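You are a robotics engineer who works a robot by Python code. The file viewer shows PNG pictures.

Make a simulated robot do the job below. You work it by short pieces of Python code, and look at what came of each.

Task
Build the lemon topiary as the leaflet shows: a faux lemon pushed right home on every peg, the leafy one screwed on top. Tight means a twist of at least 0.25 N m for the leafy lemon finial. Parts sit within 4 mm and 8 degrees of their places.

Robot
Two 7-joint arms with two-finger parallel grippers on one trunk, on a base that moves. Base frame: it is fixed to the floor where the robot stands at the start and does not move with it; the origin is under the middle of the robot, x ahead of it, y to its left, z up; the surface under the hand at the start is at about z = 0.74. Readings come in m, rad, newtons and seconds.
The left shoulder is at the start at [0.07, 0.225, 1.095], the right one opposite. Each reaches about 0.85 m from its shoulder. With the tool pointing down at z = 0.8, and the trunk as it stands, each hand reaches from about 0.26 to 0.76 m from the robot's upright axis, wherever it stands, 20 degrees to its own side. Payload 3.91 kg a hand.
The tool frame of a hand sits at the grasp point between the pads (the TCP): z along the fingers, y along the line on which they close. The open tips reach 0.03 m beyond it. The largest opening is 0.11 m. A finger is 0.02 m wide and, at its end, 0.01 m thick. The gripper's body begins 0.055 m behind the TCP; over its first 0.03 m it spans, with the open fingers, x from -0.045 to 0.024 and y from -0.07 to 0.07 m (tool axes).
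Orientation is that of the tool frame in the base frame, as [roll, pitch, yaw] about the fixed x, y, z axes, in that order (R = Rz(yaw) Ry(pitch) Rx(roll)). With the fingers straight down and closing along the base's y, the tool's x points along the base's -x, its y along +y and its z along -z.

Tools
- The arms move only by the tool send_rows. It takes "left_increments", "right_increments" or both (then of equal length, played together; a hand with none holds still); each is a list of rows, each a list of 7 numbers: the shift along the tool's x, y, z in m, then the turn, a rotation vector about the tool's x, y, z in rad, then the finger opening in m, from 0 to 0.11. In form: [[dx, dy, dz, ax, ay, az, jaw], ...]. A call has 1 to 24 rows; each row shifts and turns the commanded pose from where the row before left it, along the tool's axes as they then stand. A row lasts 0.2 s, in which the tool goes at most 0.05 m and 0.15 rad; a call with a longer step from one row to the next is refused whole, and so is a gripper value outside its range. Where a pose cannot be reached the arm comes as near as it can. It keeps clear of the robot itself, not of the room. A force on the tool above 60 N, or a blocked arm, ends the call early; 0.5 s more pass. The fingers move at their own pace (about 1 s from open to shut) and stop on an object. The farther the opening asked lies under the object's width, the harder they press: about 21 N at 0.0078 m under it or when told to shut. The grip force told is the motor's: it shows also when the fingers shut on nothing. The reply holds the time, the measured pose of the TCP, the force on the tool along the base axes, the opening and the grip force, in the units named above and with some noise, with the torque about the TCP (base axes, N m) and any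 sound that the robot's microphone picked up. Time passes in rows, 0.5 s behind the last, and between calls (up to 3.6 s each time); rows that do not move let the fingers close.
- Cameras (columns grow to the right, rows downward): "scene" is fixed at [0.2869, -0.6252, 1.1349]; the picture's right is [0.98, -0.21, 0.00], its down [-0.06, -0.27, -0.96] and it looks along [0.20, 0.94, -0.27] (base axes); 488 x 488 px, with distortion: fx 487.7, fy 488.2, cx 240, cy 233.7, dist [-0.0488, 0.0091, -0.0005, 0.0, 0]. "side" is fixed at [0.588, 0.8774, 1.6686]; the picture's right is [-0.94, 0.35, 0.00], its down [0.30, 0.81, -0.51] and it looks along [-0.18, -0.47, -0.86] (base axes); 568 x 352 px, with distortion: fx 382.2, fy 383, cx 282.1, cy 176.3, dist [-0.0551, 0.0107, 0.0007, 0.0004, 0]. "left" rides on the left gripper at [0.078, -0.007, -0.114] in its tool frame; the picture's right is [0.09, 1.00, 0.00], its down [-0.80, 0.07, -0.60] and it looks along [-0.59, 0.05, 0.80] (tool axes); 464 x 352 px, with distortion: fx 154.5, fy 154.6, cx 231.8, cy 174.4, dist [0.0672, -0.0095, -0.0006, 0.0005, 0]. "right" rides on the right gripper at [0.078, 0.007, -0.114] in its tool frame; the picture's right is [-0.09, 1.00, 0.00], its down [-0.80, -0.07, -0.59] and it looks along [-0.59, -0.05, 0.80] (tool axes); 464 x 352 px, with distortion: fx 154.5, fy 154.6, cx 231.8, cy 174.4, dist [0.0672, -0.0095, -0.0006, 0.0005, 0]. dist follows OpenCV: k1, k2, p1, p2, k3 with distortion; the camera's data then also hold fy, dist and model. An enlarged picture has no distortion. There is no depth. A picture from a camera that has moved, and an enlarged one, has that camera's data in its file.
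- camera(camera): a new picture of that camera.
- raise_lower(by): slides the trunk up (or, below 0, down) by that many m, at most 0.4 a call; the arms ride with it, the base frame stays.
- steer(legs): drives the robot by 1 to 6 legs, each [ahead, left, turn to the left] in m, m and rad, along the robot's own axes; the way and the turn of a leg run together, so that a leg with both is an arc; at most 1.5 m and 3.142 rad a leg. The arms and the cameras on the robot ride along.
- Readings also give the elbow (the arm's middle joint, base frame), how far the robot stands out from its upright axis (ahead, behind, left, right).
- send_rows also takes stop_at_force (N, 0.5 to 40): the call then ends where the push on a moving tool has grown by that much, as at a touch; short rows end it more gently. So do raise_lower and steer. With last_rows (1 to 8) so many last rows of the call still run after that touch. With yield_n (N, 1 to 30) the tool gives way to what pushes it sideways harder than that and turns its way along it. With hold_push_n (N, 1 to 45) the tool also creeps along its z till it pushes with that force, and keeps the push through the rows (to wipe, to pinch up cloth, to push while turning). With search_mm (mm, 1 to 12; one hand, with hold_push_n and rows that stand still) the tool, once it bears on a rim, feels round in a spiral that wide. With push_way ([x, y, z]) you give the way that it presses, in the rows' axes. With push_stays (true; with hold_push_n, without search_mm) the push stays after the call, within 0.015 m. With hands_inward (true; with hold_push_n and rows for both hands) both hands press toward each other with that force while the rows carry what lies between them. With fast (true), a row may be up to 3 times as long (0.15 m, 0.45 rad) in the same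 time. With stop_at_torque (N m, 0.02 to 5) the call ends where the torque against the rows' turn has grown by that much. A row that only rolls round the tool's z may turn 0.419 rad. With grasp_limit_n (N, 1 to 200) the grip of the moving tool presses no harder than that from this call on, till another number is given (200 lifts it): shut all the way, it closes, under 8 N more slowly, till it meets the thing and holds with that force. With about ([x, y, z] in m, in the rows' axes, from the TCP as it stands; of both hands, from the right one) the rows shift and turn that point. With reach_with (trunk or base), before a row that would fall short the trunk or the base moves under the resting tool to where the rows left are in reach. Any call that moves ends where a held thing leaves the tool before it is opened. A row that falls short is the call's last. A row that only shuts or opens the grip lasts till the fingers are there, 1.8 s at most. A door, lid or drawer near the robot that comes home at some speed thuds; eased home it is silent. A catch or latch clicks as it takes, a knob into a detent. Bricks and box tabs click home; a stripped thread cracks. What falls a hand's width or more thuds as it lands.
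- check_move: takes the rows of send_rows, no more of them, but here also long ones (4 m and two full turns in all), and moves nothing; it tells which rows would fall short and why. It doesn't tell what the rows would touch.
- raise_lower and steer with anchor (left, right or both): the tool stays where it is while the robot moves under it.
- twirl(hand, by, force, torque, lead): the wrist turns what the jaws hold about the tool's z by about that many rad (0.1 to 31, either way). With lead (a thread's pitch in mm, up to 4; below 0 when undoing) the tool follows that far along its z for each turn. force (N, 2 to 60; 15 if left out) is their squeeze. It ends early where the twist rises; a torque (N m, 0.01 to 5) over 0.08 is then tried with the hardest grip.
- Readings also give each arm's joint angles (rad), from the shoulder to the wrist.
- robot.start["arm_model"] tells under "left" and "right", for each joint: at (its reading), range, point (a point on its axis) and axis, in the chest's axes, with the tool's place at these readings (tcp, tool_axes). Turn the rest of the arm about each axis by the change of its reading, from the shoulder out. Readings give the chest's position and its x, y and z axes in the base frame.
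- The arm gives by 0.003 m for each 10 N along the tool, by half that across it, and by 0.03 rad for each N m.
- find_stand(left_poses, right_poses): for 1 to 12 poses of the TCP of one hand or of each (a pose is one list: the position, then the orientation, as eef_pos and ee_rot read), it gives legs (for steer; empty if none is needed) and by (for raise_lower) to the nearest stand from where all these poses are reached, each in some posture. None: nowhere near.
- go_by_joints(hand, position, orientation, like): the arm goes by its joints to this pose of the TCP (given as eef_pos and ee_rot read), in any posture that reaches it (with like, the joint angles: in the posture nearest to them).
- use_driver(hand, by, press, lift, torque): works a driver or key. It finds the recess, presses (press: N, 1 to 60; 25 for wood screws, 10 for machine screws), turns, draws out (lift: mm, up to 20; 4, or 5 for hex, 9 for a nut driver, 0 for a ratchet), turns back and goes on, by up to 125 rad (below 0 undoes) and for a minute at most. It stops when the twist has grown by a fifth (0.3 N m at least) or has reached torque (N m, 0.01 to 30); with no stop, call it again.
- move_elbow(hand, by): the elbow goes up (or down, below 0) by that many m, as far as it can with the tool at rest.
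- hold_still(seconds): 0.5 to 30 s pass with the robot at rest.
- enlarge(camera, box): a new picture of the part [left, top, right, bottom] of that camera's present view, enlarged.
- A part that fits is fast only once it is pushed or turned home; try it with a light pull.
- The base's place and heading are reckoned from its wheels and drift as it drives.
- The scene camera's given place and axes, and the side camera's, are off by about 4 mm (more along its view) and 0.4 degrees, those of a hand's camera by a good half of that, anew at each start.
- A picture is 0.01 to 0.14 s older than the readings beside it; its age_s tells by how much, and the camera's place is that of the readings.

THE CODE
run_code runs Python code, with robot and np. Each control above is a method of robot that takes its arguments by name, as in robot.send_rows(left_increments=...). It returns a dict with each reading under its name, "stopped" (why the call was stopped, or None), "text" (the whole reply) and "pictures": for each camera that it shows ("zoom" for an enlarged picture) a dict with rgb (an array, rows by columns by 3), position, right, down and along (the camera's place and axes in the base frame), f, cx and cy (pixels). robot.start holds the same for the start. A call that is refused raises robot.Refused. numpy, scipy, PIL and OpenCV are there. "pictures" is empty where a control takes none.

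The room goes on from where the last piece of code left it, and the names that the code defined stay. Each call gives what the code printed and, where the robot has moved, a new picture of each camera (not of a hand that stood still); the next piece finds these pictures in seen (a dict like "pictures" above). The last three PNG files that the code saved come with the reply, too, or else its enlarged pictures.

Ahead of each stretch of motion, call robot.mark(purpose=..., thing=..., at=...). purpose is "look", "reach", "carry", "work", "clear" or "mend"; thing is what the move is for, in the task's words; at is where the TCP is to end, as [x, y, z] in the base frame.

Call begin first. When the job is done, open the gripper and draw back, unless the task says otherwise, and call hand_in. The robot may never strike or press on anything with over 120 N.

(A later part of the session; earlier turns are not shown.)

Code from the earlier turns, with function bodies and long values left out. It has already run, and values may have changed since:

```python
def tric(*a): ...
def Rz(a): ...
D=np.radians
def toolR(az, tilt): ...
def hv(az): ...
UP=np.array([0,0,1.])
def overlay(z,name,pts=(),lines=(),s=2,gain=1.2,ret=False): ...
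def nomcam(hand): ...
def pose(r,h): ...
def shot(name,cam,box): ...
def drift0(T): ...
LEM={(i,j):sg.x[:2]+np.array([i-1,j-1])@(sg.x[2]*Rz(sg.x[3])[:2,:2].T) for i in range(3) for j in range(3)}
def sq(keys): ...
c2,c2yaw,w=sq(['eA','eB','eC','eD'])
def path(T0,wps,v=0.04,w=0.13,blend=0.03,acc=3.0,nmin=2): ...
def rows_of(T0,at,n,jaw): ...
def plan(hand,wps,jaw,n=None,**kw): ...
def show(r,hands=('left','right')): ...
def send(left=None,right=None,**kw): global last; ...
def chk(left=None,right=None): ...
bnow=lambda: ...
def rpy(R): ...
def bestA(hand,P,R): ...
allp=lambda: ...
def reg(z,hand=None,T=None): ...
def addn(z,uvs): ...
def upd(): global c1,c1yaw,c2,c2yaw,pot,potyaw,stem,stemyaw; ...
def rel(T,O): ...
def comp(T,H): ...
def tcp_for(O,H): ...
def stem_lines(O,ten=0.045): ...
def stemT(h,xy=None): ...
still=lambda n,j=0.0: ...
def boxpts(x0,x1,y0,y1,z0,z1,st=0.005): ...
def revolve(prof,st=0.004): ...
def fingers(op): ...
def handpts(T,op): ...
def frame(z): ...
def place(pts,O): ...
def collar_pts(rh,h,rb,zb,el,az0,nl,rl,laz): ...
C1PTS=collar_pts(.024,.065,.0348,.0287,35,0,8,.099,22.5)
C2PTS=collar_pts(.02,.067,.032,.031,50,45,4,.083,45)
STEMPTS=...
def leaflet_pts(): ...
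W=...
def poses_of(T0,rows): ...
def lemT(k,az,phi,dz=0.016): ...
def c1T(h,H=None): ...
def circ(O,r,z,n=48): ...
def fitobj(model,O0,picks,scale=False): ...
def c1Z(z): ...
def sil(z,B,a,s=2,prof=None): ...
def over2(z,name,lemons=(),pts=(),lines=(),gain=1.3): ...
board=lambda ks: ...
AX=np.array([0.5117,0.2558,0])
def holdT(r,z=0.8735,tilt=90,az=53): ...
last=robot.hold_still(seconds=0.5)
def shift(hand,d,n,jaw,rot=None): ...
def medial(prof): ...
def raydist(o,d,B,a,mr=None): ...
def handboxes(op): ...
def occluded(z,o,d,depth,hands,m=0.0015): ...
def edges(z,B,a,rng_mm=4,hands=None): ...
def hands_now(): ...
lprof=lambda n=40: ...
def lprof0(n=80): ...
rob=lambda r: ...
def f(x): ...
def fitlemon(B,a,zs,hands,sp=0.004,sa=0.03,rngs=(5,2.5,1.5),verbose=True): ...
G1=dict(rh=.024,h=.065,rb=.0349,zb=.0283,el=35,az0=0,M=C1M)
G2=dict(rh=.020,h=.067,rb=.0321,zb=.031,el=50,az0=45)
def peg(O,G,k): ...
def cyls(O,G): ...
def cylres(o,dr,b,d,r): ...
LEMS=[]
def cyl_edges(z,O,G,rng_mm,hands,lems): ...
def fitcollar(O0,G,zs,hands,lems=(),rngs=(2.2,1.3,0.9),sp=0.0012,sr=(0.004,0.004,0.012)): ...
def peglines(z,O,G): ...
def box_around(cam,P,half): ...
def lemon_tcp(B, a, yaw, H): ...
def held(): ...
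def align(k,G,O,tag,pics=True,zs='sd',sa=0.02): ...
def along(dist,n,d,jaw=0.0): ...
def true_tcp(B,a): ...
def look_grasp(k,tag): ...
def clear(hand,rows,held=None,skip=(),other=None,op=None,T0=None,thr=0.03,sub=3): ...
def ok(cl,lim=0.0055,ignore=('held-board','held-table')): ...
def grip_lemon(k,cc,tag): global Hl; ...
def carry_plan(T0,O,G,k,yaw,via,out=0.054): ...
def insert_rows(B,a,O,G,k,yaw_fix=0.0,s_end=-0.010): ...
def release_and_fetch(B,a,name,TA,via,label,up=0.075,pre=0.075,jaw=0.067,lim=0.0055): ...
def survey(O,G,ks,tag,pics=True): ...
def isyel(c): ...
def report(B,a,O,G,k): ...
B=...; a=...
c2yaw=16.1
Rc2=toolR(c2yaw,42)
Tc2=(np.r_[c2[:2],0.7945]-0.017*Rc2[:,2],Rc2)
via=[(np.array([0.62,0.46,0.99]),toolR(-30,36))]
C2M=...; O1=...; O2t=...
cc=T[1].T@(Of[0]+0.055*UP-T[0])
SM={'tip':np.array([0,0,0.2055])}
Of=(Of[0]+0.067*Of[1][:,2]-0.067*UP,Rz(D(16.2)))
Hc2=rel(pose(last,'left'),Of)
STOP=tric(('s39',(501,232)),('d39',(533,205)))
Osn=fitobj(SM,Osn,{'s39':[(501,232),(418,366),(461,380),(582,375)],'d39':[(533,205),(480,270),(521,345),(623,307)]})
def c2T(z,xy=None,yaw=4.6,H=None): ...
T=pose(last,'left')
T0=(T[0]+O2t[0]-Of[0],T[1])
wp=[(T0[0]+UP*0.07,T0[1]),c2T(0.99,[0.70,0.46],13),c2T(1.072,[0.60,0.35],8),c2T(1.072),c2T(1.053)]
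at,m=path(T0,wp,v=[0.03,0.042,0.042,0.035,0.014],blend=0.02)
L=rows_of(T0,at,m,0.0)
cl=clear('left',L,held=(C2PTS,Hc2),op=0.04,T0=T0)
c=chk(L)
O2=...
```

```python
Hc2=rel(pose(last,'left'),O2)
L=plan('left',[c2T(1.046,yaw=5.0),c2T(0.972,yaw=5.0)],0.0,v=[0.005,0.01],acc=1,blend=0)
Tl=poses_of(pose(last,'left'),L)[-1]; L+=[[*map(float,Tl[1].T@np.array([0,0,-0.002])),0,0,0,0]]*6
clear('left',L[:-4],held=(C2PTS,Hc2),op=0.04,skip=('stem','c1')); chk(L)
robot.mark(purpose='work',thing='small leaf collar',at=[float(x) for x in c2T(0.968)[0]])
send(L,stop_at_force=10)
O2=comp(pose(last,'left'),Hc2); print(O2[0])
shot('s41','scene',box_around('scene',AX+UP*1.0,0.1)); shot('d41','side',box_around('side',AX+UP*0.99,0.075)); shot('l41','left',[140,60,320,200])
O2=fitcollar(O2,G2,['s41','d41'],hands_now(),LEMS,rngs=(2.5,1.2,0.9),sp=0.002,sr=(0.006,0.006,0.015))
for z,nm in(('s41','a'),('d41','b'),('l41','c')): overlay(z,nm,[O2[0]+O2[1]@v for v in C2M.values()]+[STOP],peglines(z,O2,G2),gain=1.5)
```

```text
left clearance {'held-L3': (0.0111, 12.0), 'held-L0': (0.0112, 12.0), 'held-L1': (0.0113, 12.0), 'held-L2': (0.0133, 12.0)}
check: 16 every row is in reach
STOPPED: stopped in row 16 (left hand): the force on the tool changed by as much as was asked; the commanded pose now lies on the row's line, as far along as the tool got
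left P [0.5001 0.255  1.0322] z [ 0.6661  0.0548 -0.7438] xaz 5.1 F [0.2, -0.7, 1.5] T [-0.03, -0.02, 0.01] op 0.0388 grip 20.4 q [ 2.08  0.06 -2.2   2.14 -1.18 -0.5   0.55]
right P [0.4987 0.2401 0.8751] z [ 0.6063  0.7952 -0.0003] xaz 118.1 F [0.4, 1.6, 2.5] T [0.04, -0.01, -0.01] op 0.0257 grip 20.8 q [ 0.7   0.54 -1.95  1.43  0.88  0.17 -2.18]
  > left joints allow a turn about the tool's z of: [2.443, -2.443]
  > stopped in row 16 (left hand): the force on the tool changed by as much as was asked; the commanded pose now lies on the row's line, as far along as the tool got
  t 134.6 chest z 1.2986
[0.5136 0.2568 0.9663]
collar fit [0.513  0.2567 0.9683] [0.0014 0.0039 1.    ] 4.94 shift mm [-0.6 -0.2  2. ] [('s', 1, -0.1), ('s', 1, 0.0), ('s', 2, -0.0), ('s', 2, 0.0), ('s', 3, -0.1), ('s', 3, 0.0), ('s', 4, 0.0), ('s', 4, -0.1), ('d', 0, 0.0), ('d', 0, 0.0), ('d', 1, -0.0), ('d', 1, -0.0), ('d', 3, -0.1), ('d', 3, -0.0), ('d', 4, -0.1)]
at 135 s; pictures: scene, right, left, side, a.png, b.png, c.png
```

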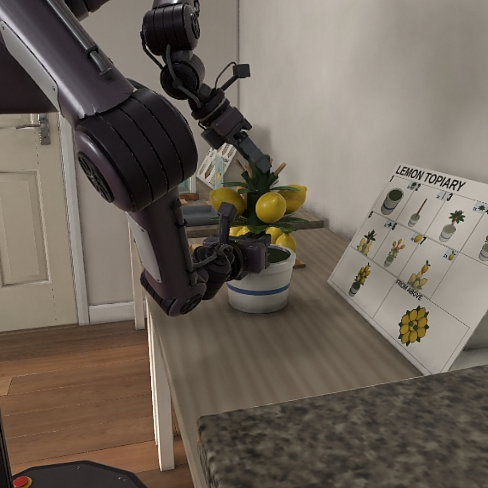

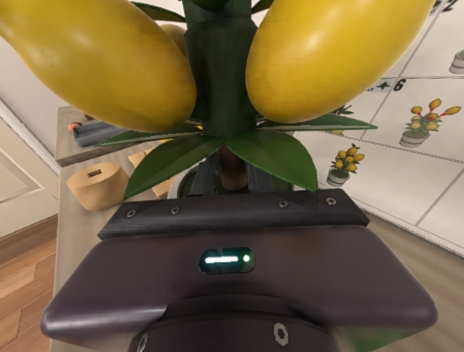

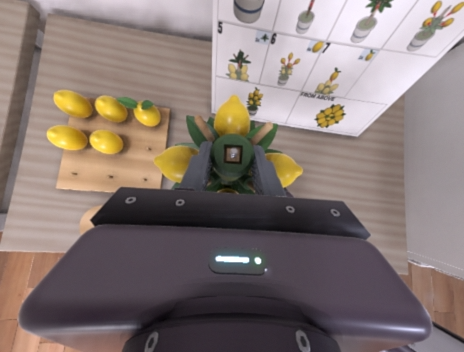

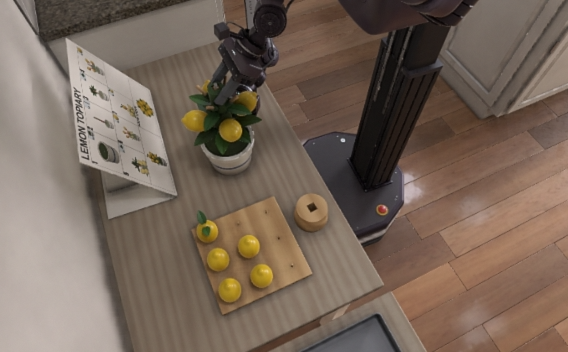

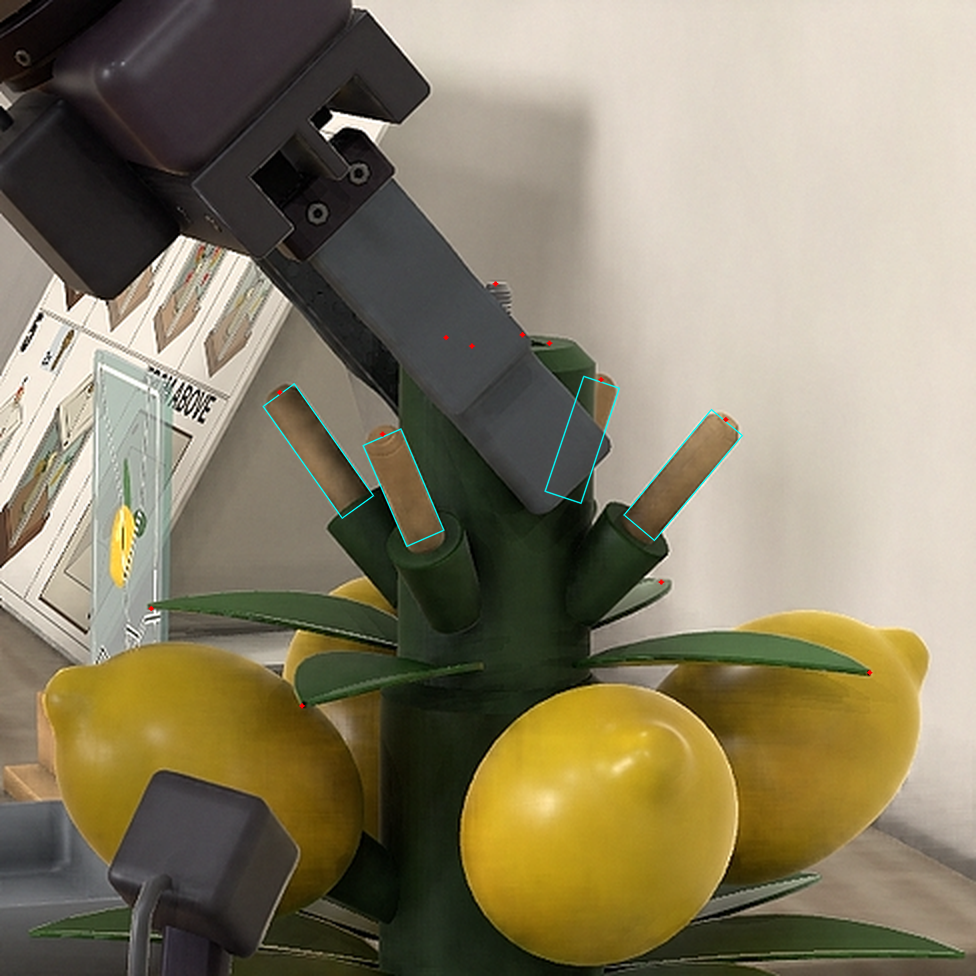

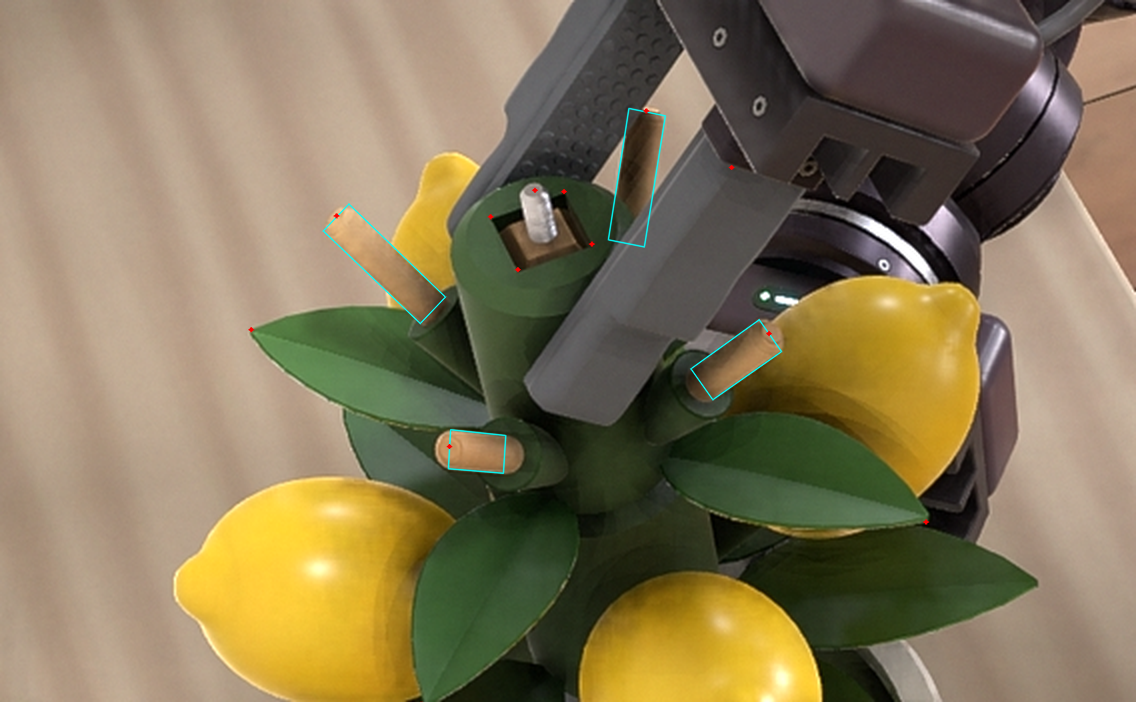

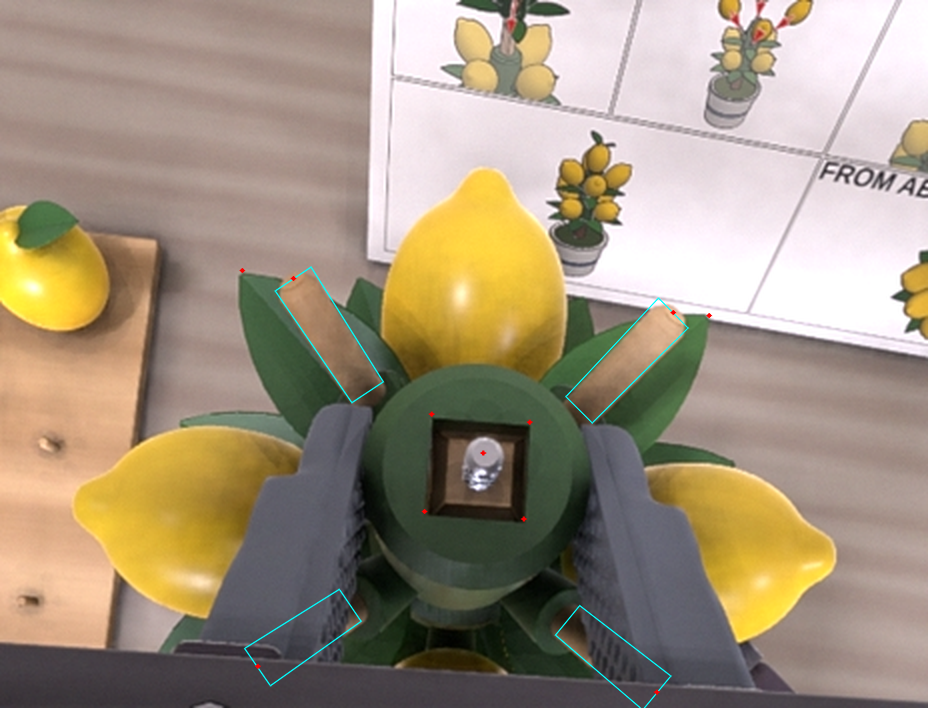

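```python
W['c2']=place(C2PTS,O2)
def fetch(T0,TA,via,label,up=0.07,pre=0.075,jaw0=0.067,jaw=0.067,lim=0.0055,retreat=None):
    wp=[(T0[0]-up*T0[1][:,2],T0[1]) if retreat is None else retreat]+via+[(TA[0]+UP*pre,TA[1]),TA]
    at,m=path(T0,wp,v=[0.028]+[0.045]*(len(via)+1)+[0.022],blend=0.02); L=rows_of(T0,at,m,lambda u:jaw0 if u<0.35 else jaw)
    cl=clear('left',L,T0=T0); c=chk(L)
    if ok(cl,lim) and 'every row' in c['text']:
        robot.mark(purpose='clear',thing=label[0],at=[float(x) for x in wp[0][0]])
        send(still(1,jaw0))
        robot.mark(purpose='reach',thing=label[1],at=[float(x) for x in TA[0]])
        send(L); return True
T=pose(last,'left'); T0=(T[0]+O2[0]-comp(T,Hc2)[0],T[1])
via=[(np.array([0.48,0.40,1.06]),toolR(-12,18))]
if fetch(T0,lemT((1,2),-40,-20),via,('small leaf collar','faux lemon 5'),up=0.065,jaw0=0.056):
    cc=look_grasp((1,2),'42'); O2=survey(O2,G2,[],'42')
```

```text
left clearance {'c2': (0.0071, 0.3), 'A12': (0.0075, 18.0), 'board': (0.0164, 20.0), 'A11': (0.0165, 20.0), 'A22': (0.0183, 20.0), 'stem': (0.0192, 1.3), 'table': (0.025, 20.0), 'fleaves': (0.0267, 20.0)}
check: 20 every row is in reach
left P [0.4992 0.2555 1.0329] z [ 0.6582  0.0593 -0.7505] xaz 5.1 F [0.2, -0.2, -0.2] T [-0.02, 0.01, 0.01] op 0.0559 grip 0.1 q [ 2.08  0.07 -2.2   2.14 -1.18 -0.49  0.54]
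right P [0.4987 0.2401 0.875 ] z [0.6053 0.796  0.0008] xaz -128.2 F [-0.3, 1.8, 2.3] T [0.11, -0.07, 0.0] op 0.0257 grip 20.5 q [ 0.7   0.54 -1.95  1.43  0.88  0.17 -2.18]
  > left joints allow a turn about the tool's z of: [2.443, -2.443]
  t 135.4 chest z 1.2987
left P [0.5464 0.6233 0.7958] z [-0.2656  0.2198 -0.9387] xaz -39.9 F [1.3, -0.4, -0.1] T [-0.01, -0.02, 0.02] op 0.0671 grip 0.1 q [ 1.31  0.47 -2.27  0.71 -1.16  0.3  -1.9 ]
right P [0.4986 0.2401 0.8751] z [ 0.6063  0.7952 -0.0008] xaz 117.1 F [-0.7, -1.1, 3.7] T [-0.01, -0.04, 0.01] op 0.0257 grip 21.1 q [ 0.7   0.54 -1.95  1.42  0.88  0.17 -2.17]
  > left joints allow a turn about the tool's z of: [1.222, -5.411]
  t 140.0 chest z 1.2994
lemon fit {'l42': (91, 0.16)} centre shift mm [ 0.5  0.7 -1.4] axis change deg [-0.  0. -0.] sd [0.27 0.21 0.4  0.01 0.01]
lemon centre in tool [0.0027 0.0001 0.0156]
collar fit [0.5121 0.2563 0.9683] [0.0017 0.0012 1.    ] 5.05 shift mm [-0.9 -0.3  0.1] [('s', 0, -0.1), ('s', 1, -0.1), ('s', 1, -0.0), ('s', 2, -0.0), ('s', 2, 0.0), ('s', 3, -0.0), ('s', 3, 0.0), ('s', 4, 0.0), ('s', 4, -0.1), ('d', 0, 0.0), ('d', 0, 0.1), ('d', 1, 0.0), ('d', 1, 0.1), ('d', 2, 0.0), ('d', 3, -0.1), ('d', 3, -0.0), ('d', 4, 0.0), ('d', 4, -0.1)]
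at 140 s; pictures: scene, right, left, side, c.png, a.png, b.png
```

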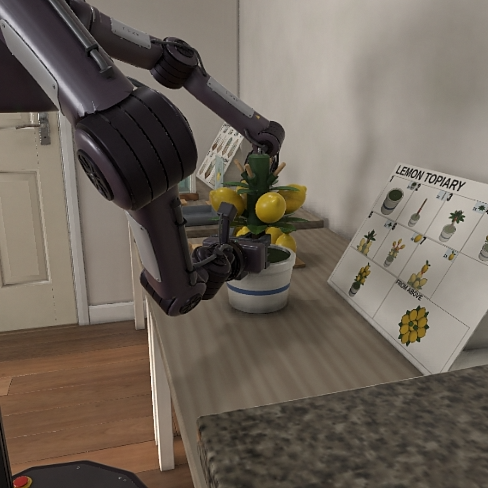

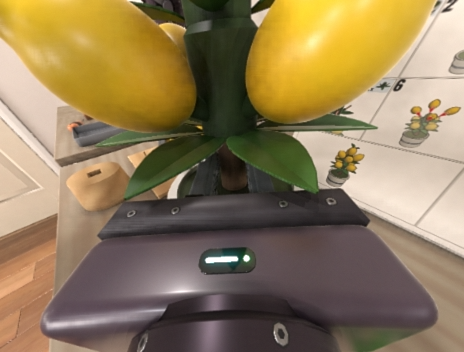

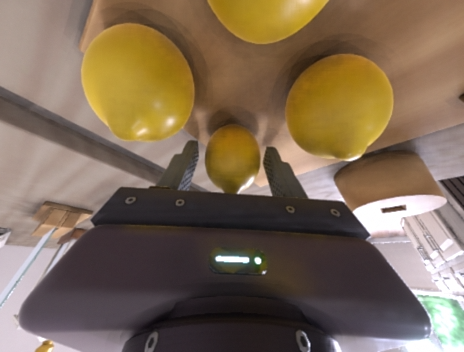

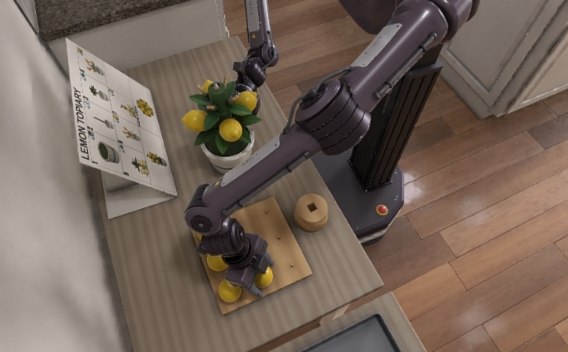

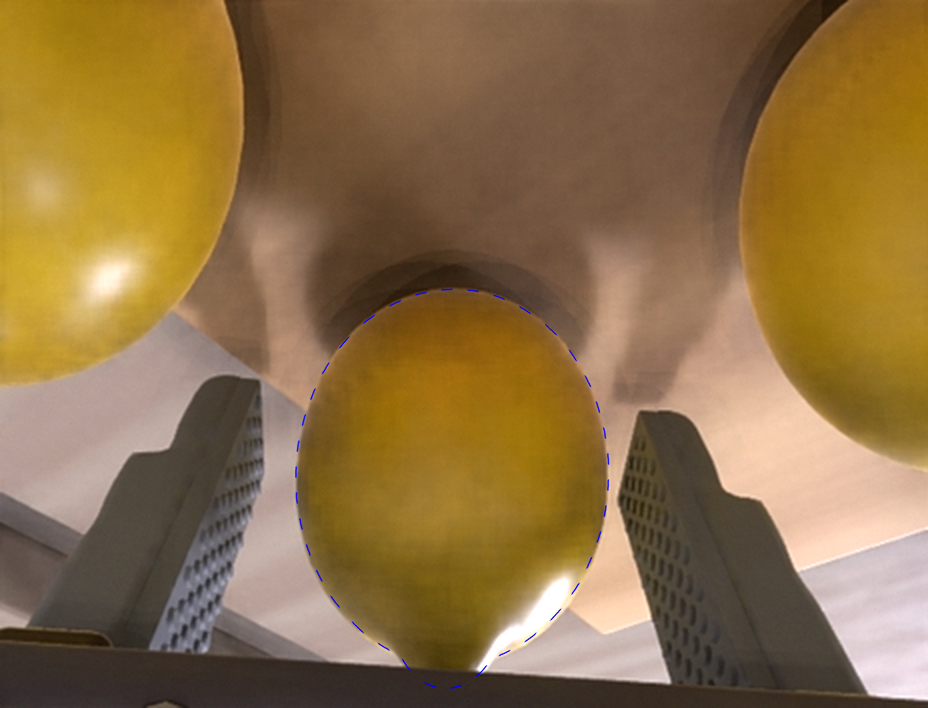

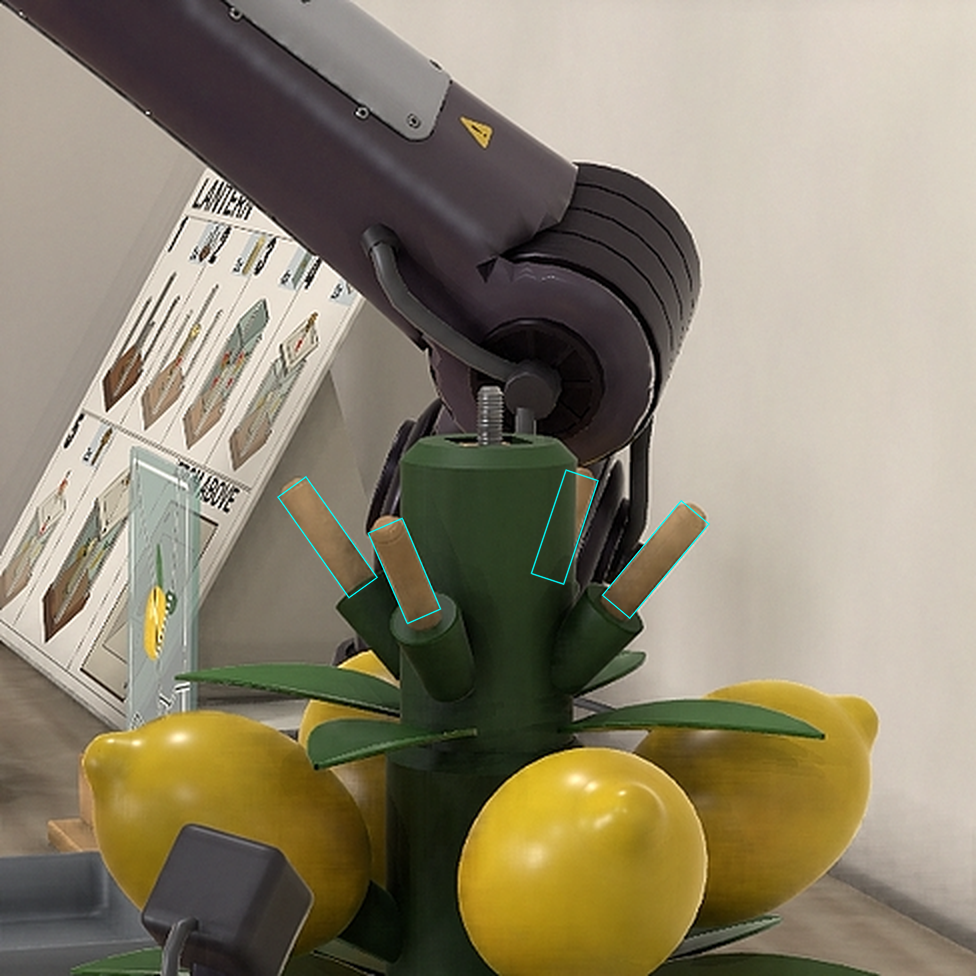

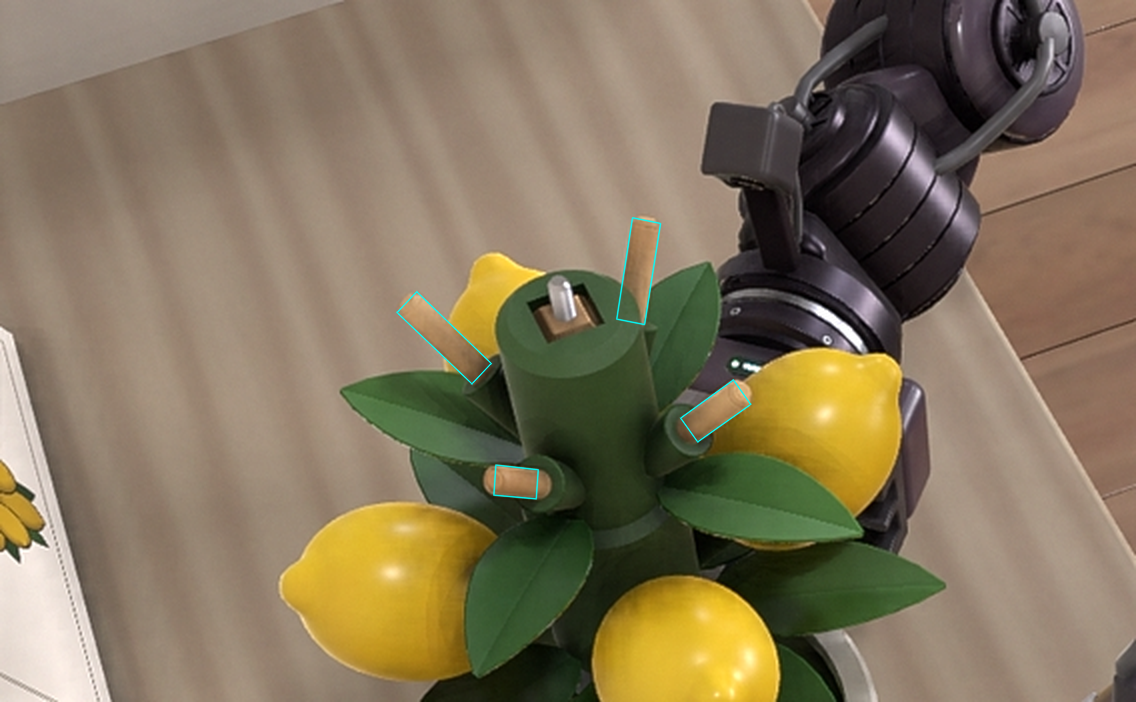

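```python
import inspect
print(cc, pose(last,'left'), W.keys())
```

```text
[0.0027 0.0001 0.0156] (array([0.5464, 0.6233, 0.7958]), array([[ 0.7204, -0.6407, -0.2656],
       [-0.6018, -0.7678,  0.2198],
       [-0.3448,  0.0015, -0.9387]])) dict_keys(['pot', 'stem', 'stand', 'leaflet', 'table', 'board', 'A11', 'A12', 'A20', 'A21', 'A22', 'fleaves', 'c1', 'L0', 'L3', 'L2', 'L1', 'c2'])
at 140 s; pictures: none, as the robot has not moved
```

```python
from PIL import Image
r=robot.camera(camera='scene'); Image.fromarray(r['pictures']['scene']['rgb']).resize((976,976),Image.LANCZOS).save('a.png')
r=robot.camera(camera='side'); Image.fromarray(r['pictures']['side']['rgb']).resize((1136,704),Image.LANCZOS).save('b.png')
r=robot.camera(camera='left'); Image.fromarray(r['pictures']['left']['rgb']).resize((928,704),Image.LANCZOS).save('c.png')
print(O2,G2,LEM)
```

```text
(array([0.5121, 0.2563, 0.9683]), array([[ 0.9961, -0.0881,  0.0017],
       [ 0.0881,  0.9961,  0.0012],
       [-0.0018, -0.001 ,  1.    ]])) {'rh': 0.02, 'h': 0.067, 'rb': 0.0321, 'zb': 0.031, 'el': 50, 'az0': 45} {(0, 0): array([0.4743, 0.4589]), (0, 1): array([0.4689, 0.539 ]), (0, 2): array([0.4636, 0.619 ]), (1, 0): array([0.5543, 0.4643]), (1, 1): array([0.549 , 0.5443]), (1, 2): array([0.5436, 0.6243]), (2, 0): array([0.6344, 0.4696]), (2, 1): array([0.629 , 0.5496]), (2, 2): array([0.6237, 0.6297])}
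at 140 s; pictures: a.png, b.png, c.png
```

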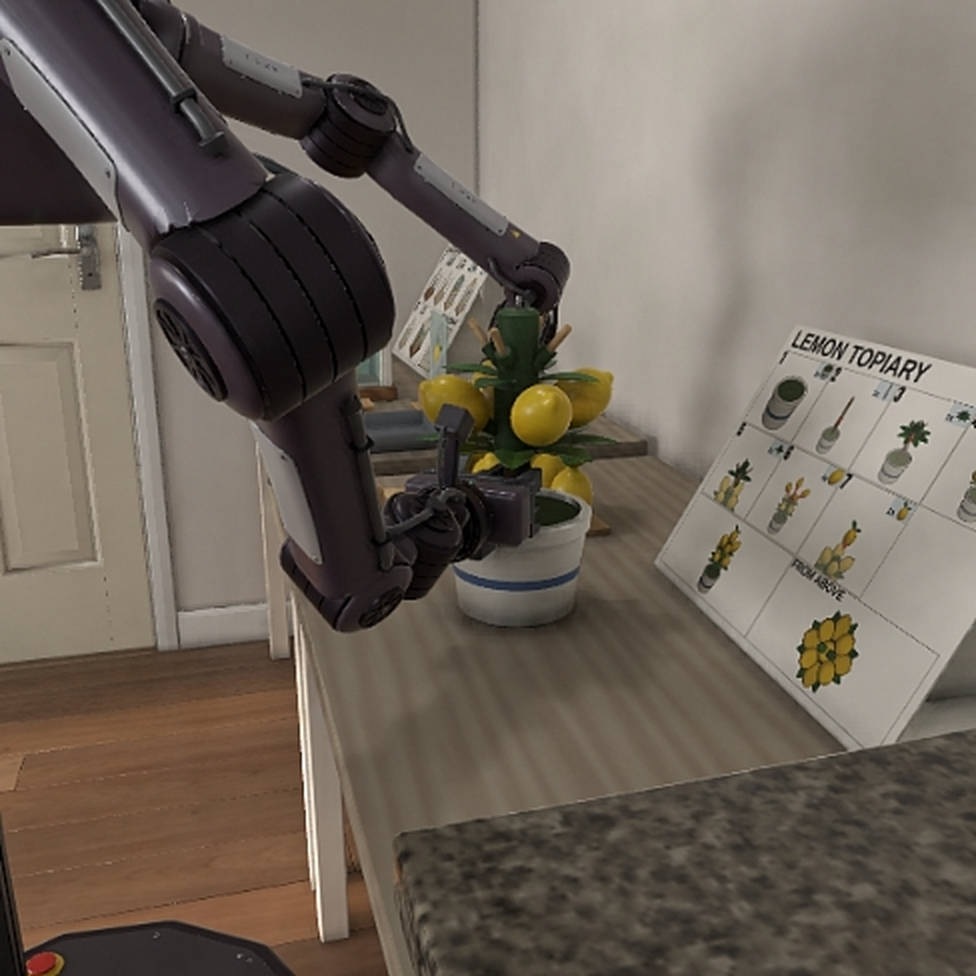

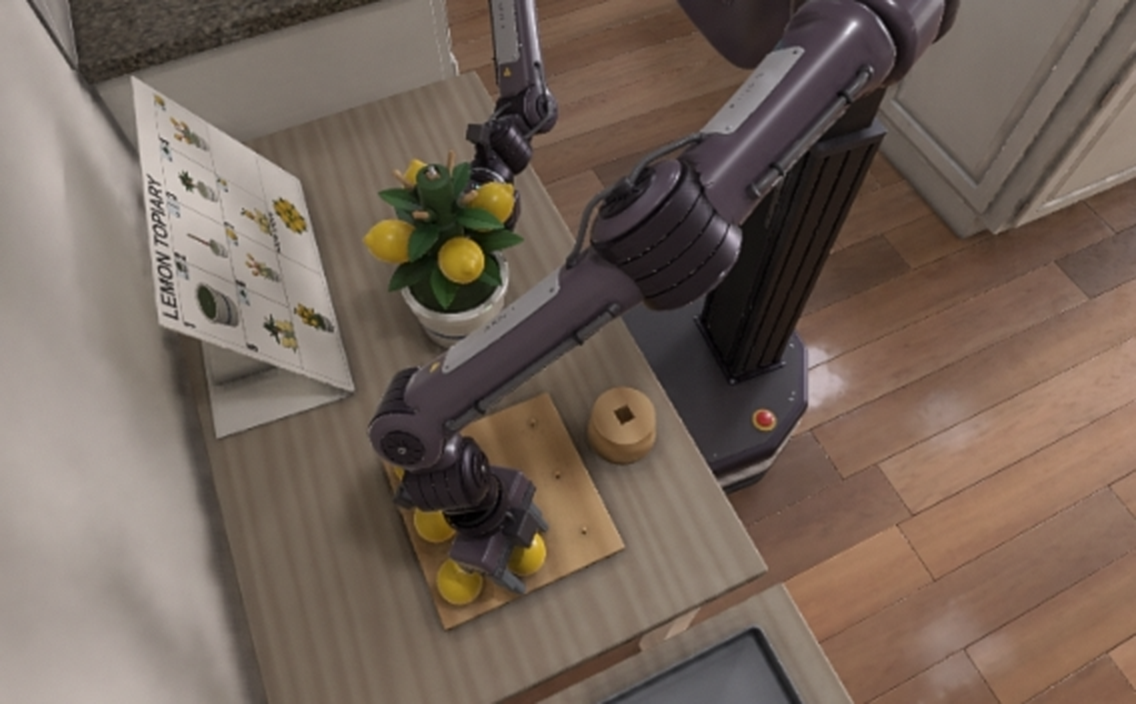

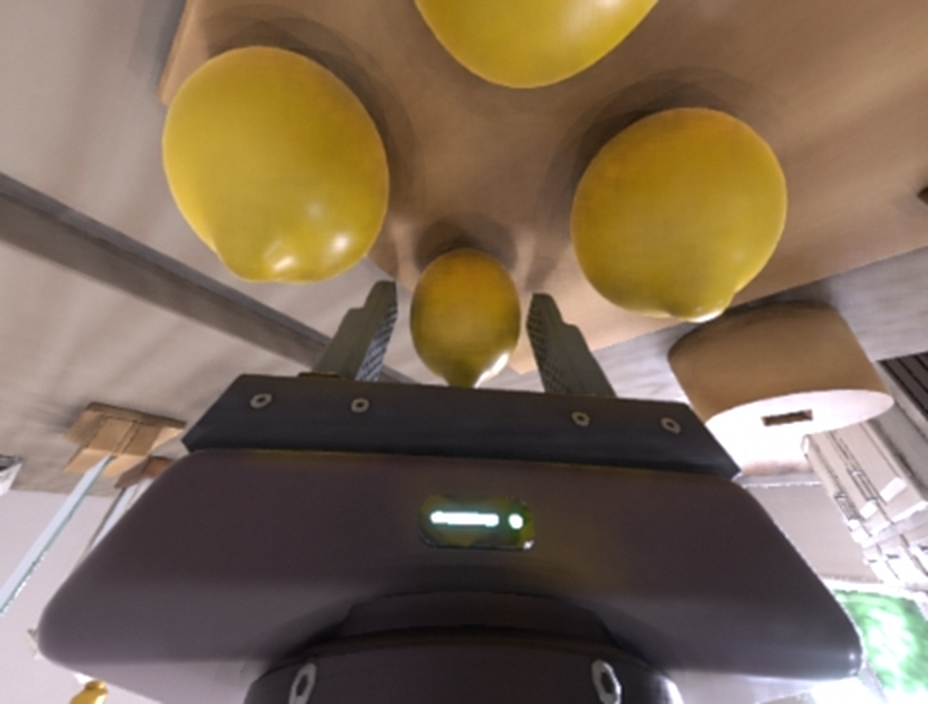

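```python
robot.mark(purpose='reach',thing='lemon 5',at=[float(x) for x in pose(last,'left')[0]])
Tt=grip_lemon((1,2),cc,'43')
L,good,Tp=carry_plan(Tt,O2,G2,1,0,[(np.array([0.50,0.50,0.95]),140,80,0),(np.array([0.458,0.345,1.052]),140,56,0)])
print(good,len(L),Tp(0.039))
```

```text
left P [0.5473 0.6202 0.795 ] z [-0.2696  0.2253 -0.9362] xaz -40.0 F [0.2, -0.2, 1.0] T [-0.01, -0.01, -0.01] op 0.0508 grip 21.2 q [ 1.3   0.46 -2.27  0.7  -1.16  0.3  -1.9 ]
right P [0.4986 0.2401 0.8751] z [ 0.6071  0.7946 -0.0006] xaz 122.1 F [-0.1, -1.3, 3.5] T [0.03, -0.06, 0.0] op 0.0257 grip 21.1 q [ 0.7   0.54 -1.95  1.42  0.88  0.17 -2.17]
  > left joints allow a turn about the tool's z of: [1.222, -5.411]
  t 141.8 chest z 1.2994
lemon fit {'l43': (44, 0.12)} centre shift mm [ 0.5 -0.7 -0.6] axis change deg [-0. -0. -0.] sd [0.46 0.35 0.67 0.01 0.01]
in hand [ 0.0006 -0.0006  0.0147] [-0.3513  0.0006 -0.9362]
left clearance {'held-board': (0.0012, 0.3), 'held-table': (0.0096, 0.3), 'held-c2': (0.0105, 18.0), 'board': (0.0165, 0.3), 'A11': (0.0189, 0.3), 'A22': (0.0206, 0.3), 'table': (0.025, 0.3), 'fleaves': (0.0253, 0.3), 'held-A11': (0.0283, 0.3), 'held-A22': (0.0283, 0.3)}
check: 18 every row is in reach
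left clearance {'c2': (0.0279, 1.0)}
True 18 (array([0.4476, 0.3098, 1.0683]), array([[ 0.7226, -0.6431,  0.2534],
       [-0.6062, -0.7658, -0.2147],
       [ 0.3321,  0.0016, -0.9432]]))
at 142 s; pictures: scene, right, left, side, 292_zoom.png
```

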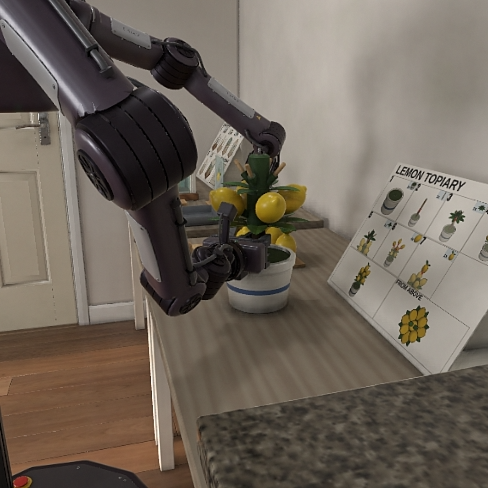

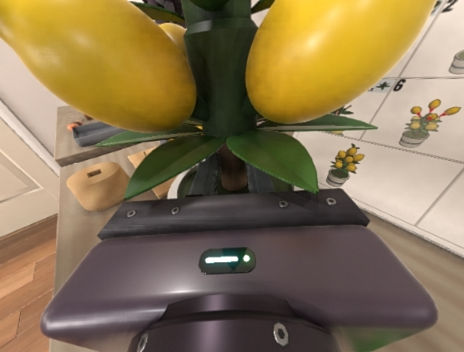

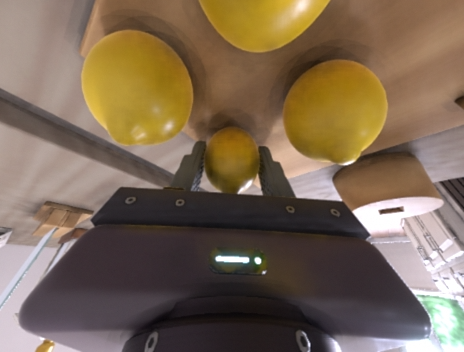

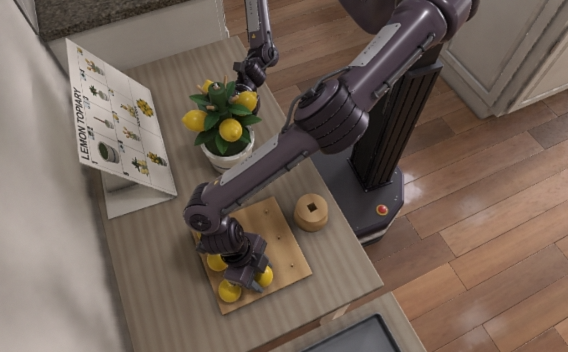

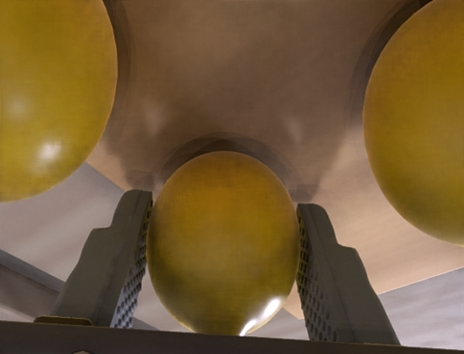

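```python
robot.mark(purpose='carry',thing='lemon 5',at=[float(x) for x in Tp(0)[0]])
send(L+still(1))
B,a,O2n=align(1,G2,O2,'44')
```

```text
left P [0.4482 0.31   1.0684] z [ 0.2584 -0.2153 -0.9417] xaz -39.7 F [0.1, -0.4, -1.4] T [0.0, 0.03, -0.01] op 0.0508 grip 21.0 q [ 1.96  0.82 -1.91  2.31 -1.12 -0.08 -0.79]
right P [0.4986 0.2402 0.8751] z [0.6061 0.7954 0.0001] xaz -177.8 F [-2.0, -0.7, 2.8] T [0.07, -0.05, 0.03] op 0.0257 grip 21.0 q [ 0.7   0.55 -1.95  1.43  0.88  0.17 -2.17]
  > left joints allow a turn about the tool's z of: [2.269, -3.84]
  t 146.5 chest z 1.2993
lemon fit {'s44': (94, 0.16), 'd44': (38, 0.26)} centre shift mm [-0.4  0.4 -0.5] axis change deg [ 0.2 -0.3  0.3] sd [0.17 0.41 0.12 0.7  1.06]
collar fit [0.5121 0.2564 0.9683] [0.0024 0.0013 1.    ] 5.08 shift mm [-0.   0.1 -0. ] [('s', 0, -0.1), ('s', 1, -0.1), ('s', 1, 0.0), ('s', 2, -0.1), ('s', 2, 0.1), ('s', 3, -0.1), ('s', 3, 0.0), ('s', 4, -0.1), ('s', 4, -0.1), ('d', 0, -0.0), ('d', 0, 0.1), ('d', 1, -0.1), ('d', 1, 0.1), ('d', 2, 0.1), ('d', 3, -0.1), ('d', 3, 0.0), ('d', 4, -0.1), ('d', 4, -0.0)]
along 38.9 mm; off tangential -0.7, normal -0.4 mm; tilt tangential 0.3, normal 0.2 deg
at 147 s; pictures: scene, right, left, side, a.png, b.png
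```

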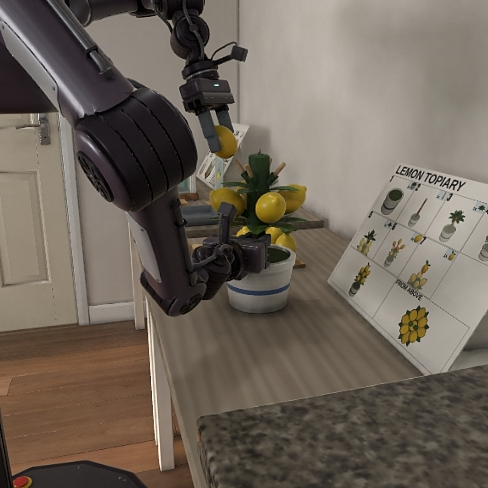

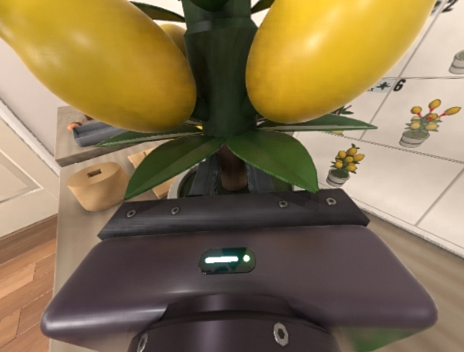

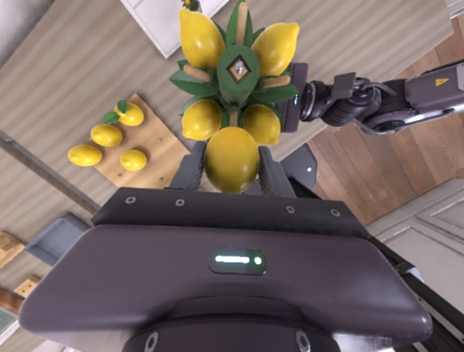

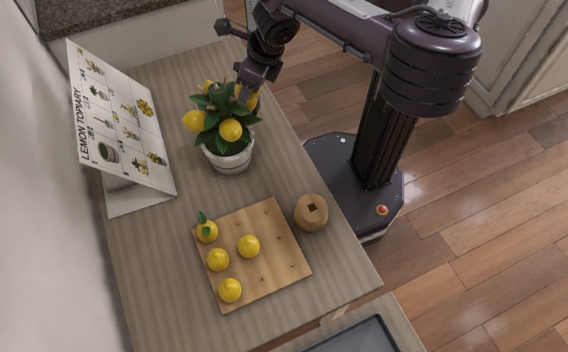

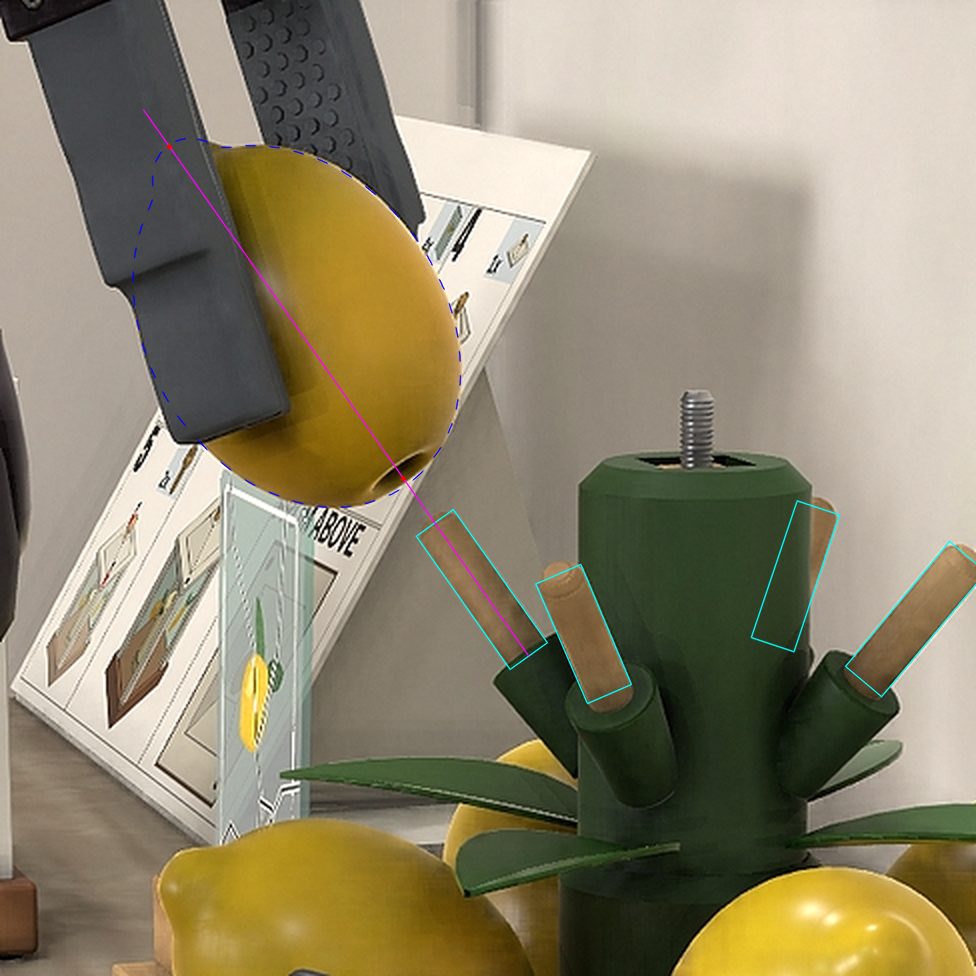

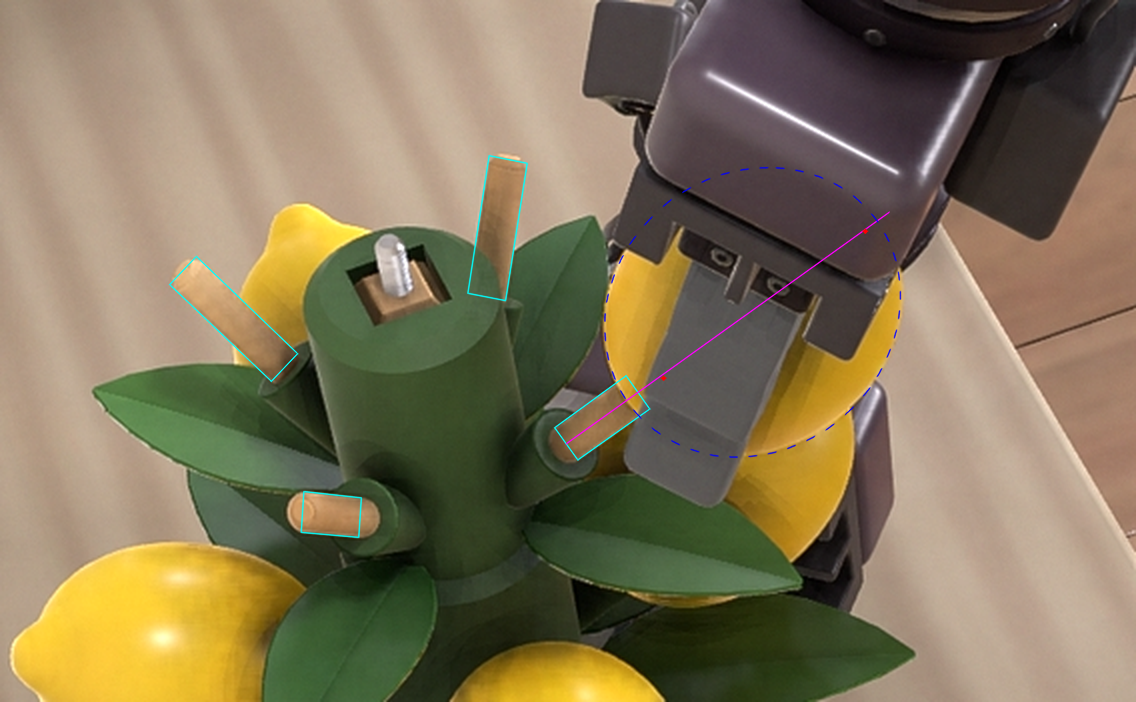

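```python
O2=O2n
rows=insert_rows(B,a,O2,G2,1,s_end=-0.012)
robot.mark(purpose='work',thing='lemon 5 onto its upper peg',at=[float(x) for x in Tp(0)[0]])
send(rows,stop_at_force=8)
B,a,O2n=align(1,G2,O2,'45')
```

```text
STOPPED: stopped in row 13 (left hand): the force on the tool changed by as much as was asked; the commanded pose now lies on the row's line, as far along as the tool got
left P [0.4688 0.2926 1.0372] z [ 0.2598 -0.2165 -0.9411] xaz -39.7 F [-1.1, 0.3, 1.4] T [0.01, -0.04, -0.03] op 0.0508 grip 21.0 q [ 1.87  0.73 -1.94  2.2  -1.06 -0.15 -0.84]
right P [0.4988 0.2401 0.8751] z [0.6053 0.796  0.0015] xaz -59.9 F [-1.5, -1.2, 3.1] T [0.01, -0.09, -0.01] op 0.0257 grip 21.0 q [ 0.7   0.54 -1.95  1.43  0.88  0.17 -2.17]
  > left joints allow a turn about the tool's z of: [2.269, -3.84]
  > stopped in row 13 (left hand): the force on the tool changed by as much as was asked; the commanded pose now lies on the row's line, as far along as the tool got
  t 149.7 chest z 1.2992
lemon fit {'s45': (62, 0.14), 'd45': (25, 0.12)} centre shift mm [-0.5  0.1 -0.4] axis change deg [ 0.5 -0.4  0.5] sd [0.19 0.22 0.12 0.7  1.08]
collar fit [0.513  0.2556 0.9683] [0.0031 0.0017 1.    ] 5.27 shift mm [ 0.9 -0.9  0. ] [('s', 2, -0.0), ('s', 2, -0.0), ('s', 3, -0.0), ('s', 3, -0.0), ('s', 4, -0.4), ('s', 4, -0.0), ('d', 0, 0.0), ('d', 0, 0.0), ('d', 3, -0.1), ('d', 3, 0.0), ('d', 4, -0.0)]
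along -1.5 mm; off tangential -0.5, normal -0.8 mm; tilt tangential 0.1, normal 0.4 deg
at 150 s; pictures: scene, right, left, side, a.png, b.png
```

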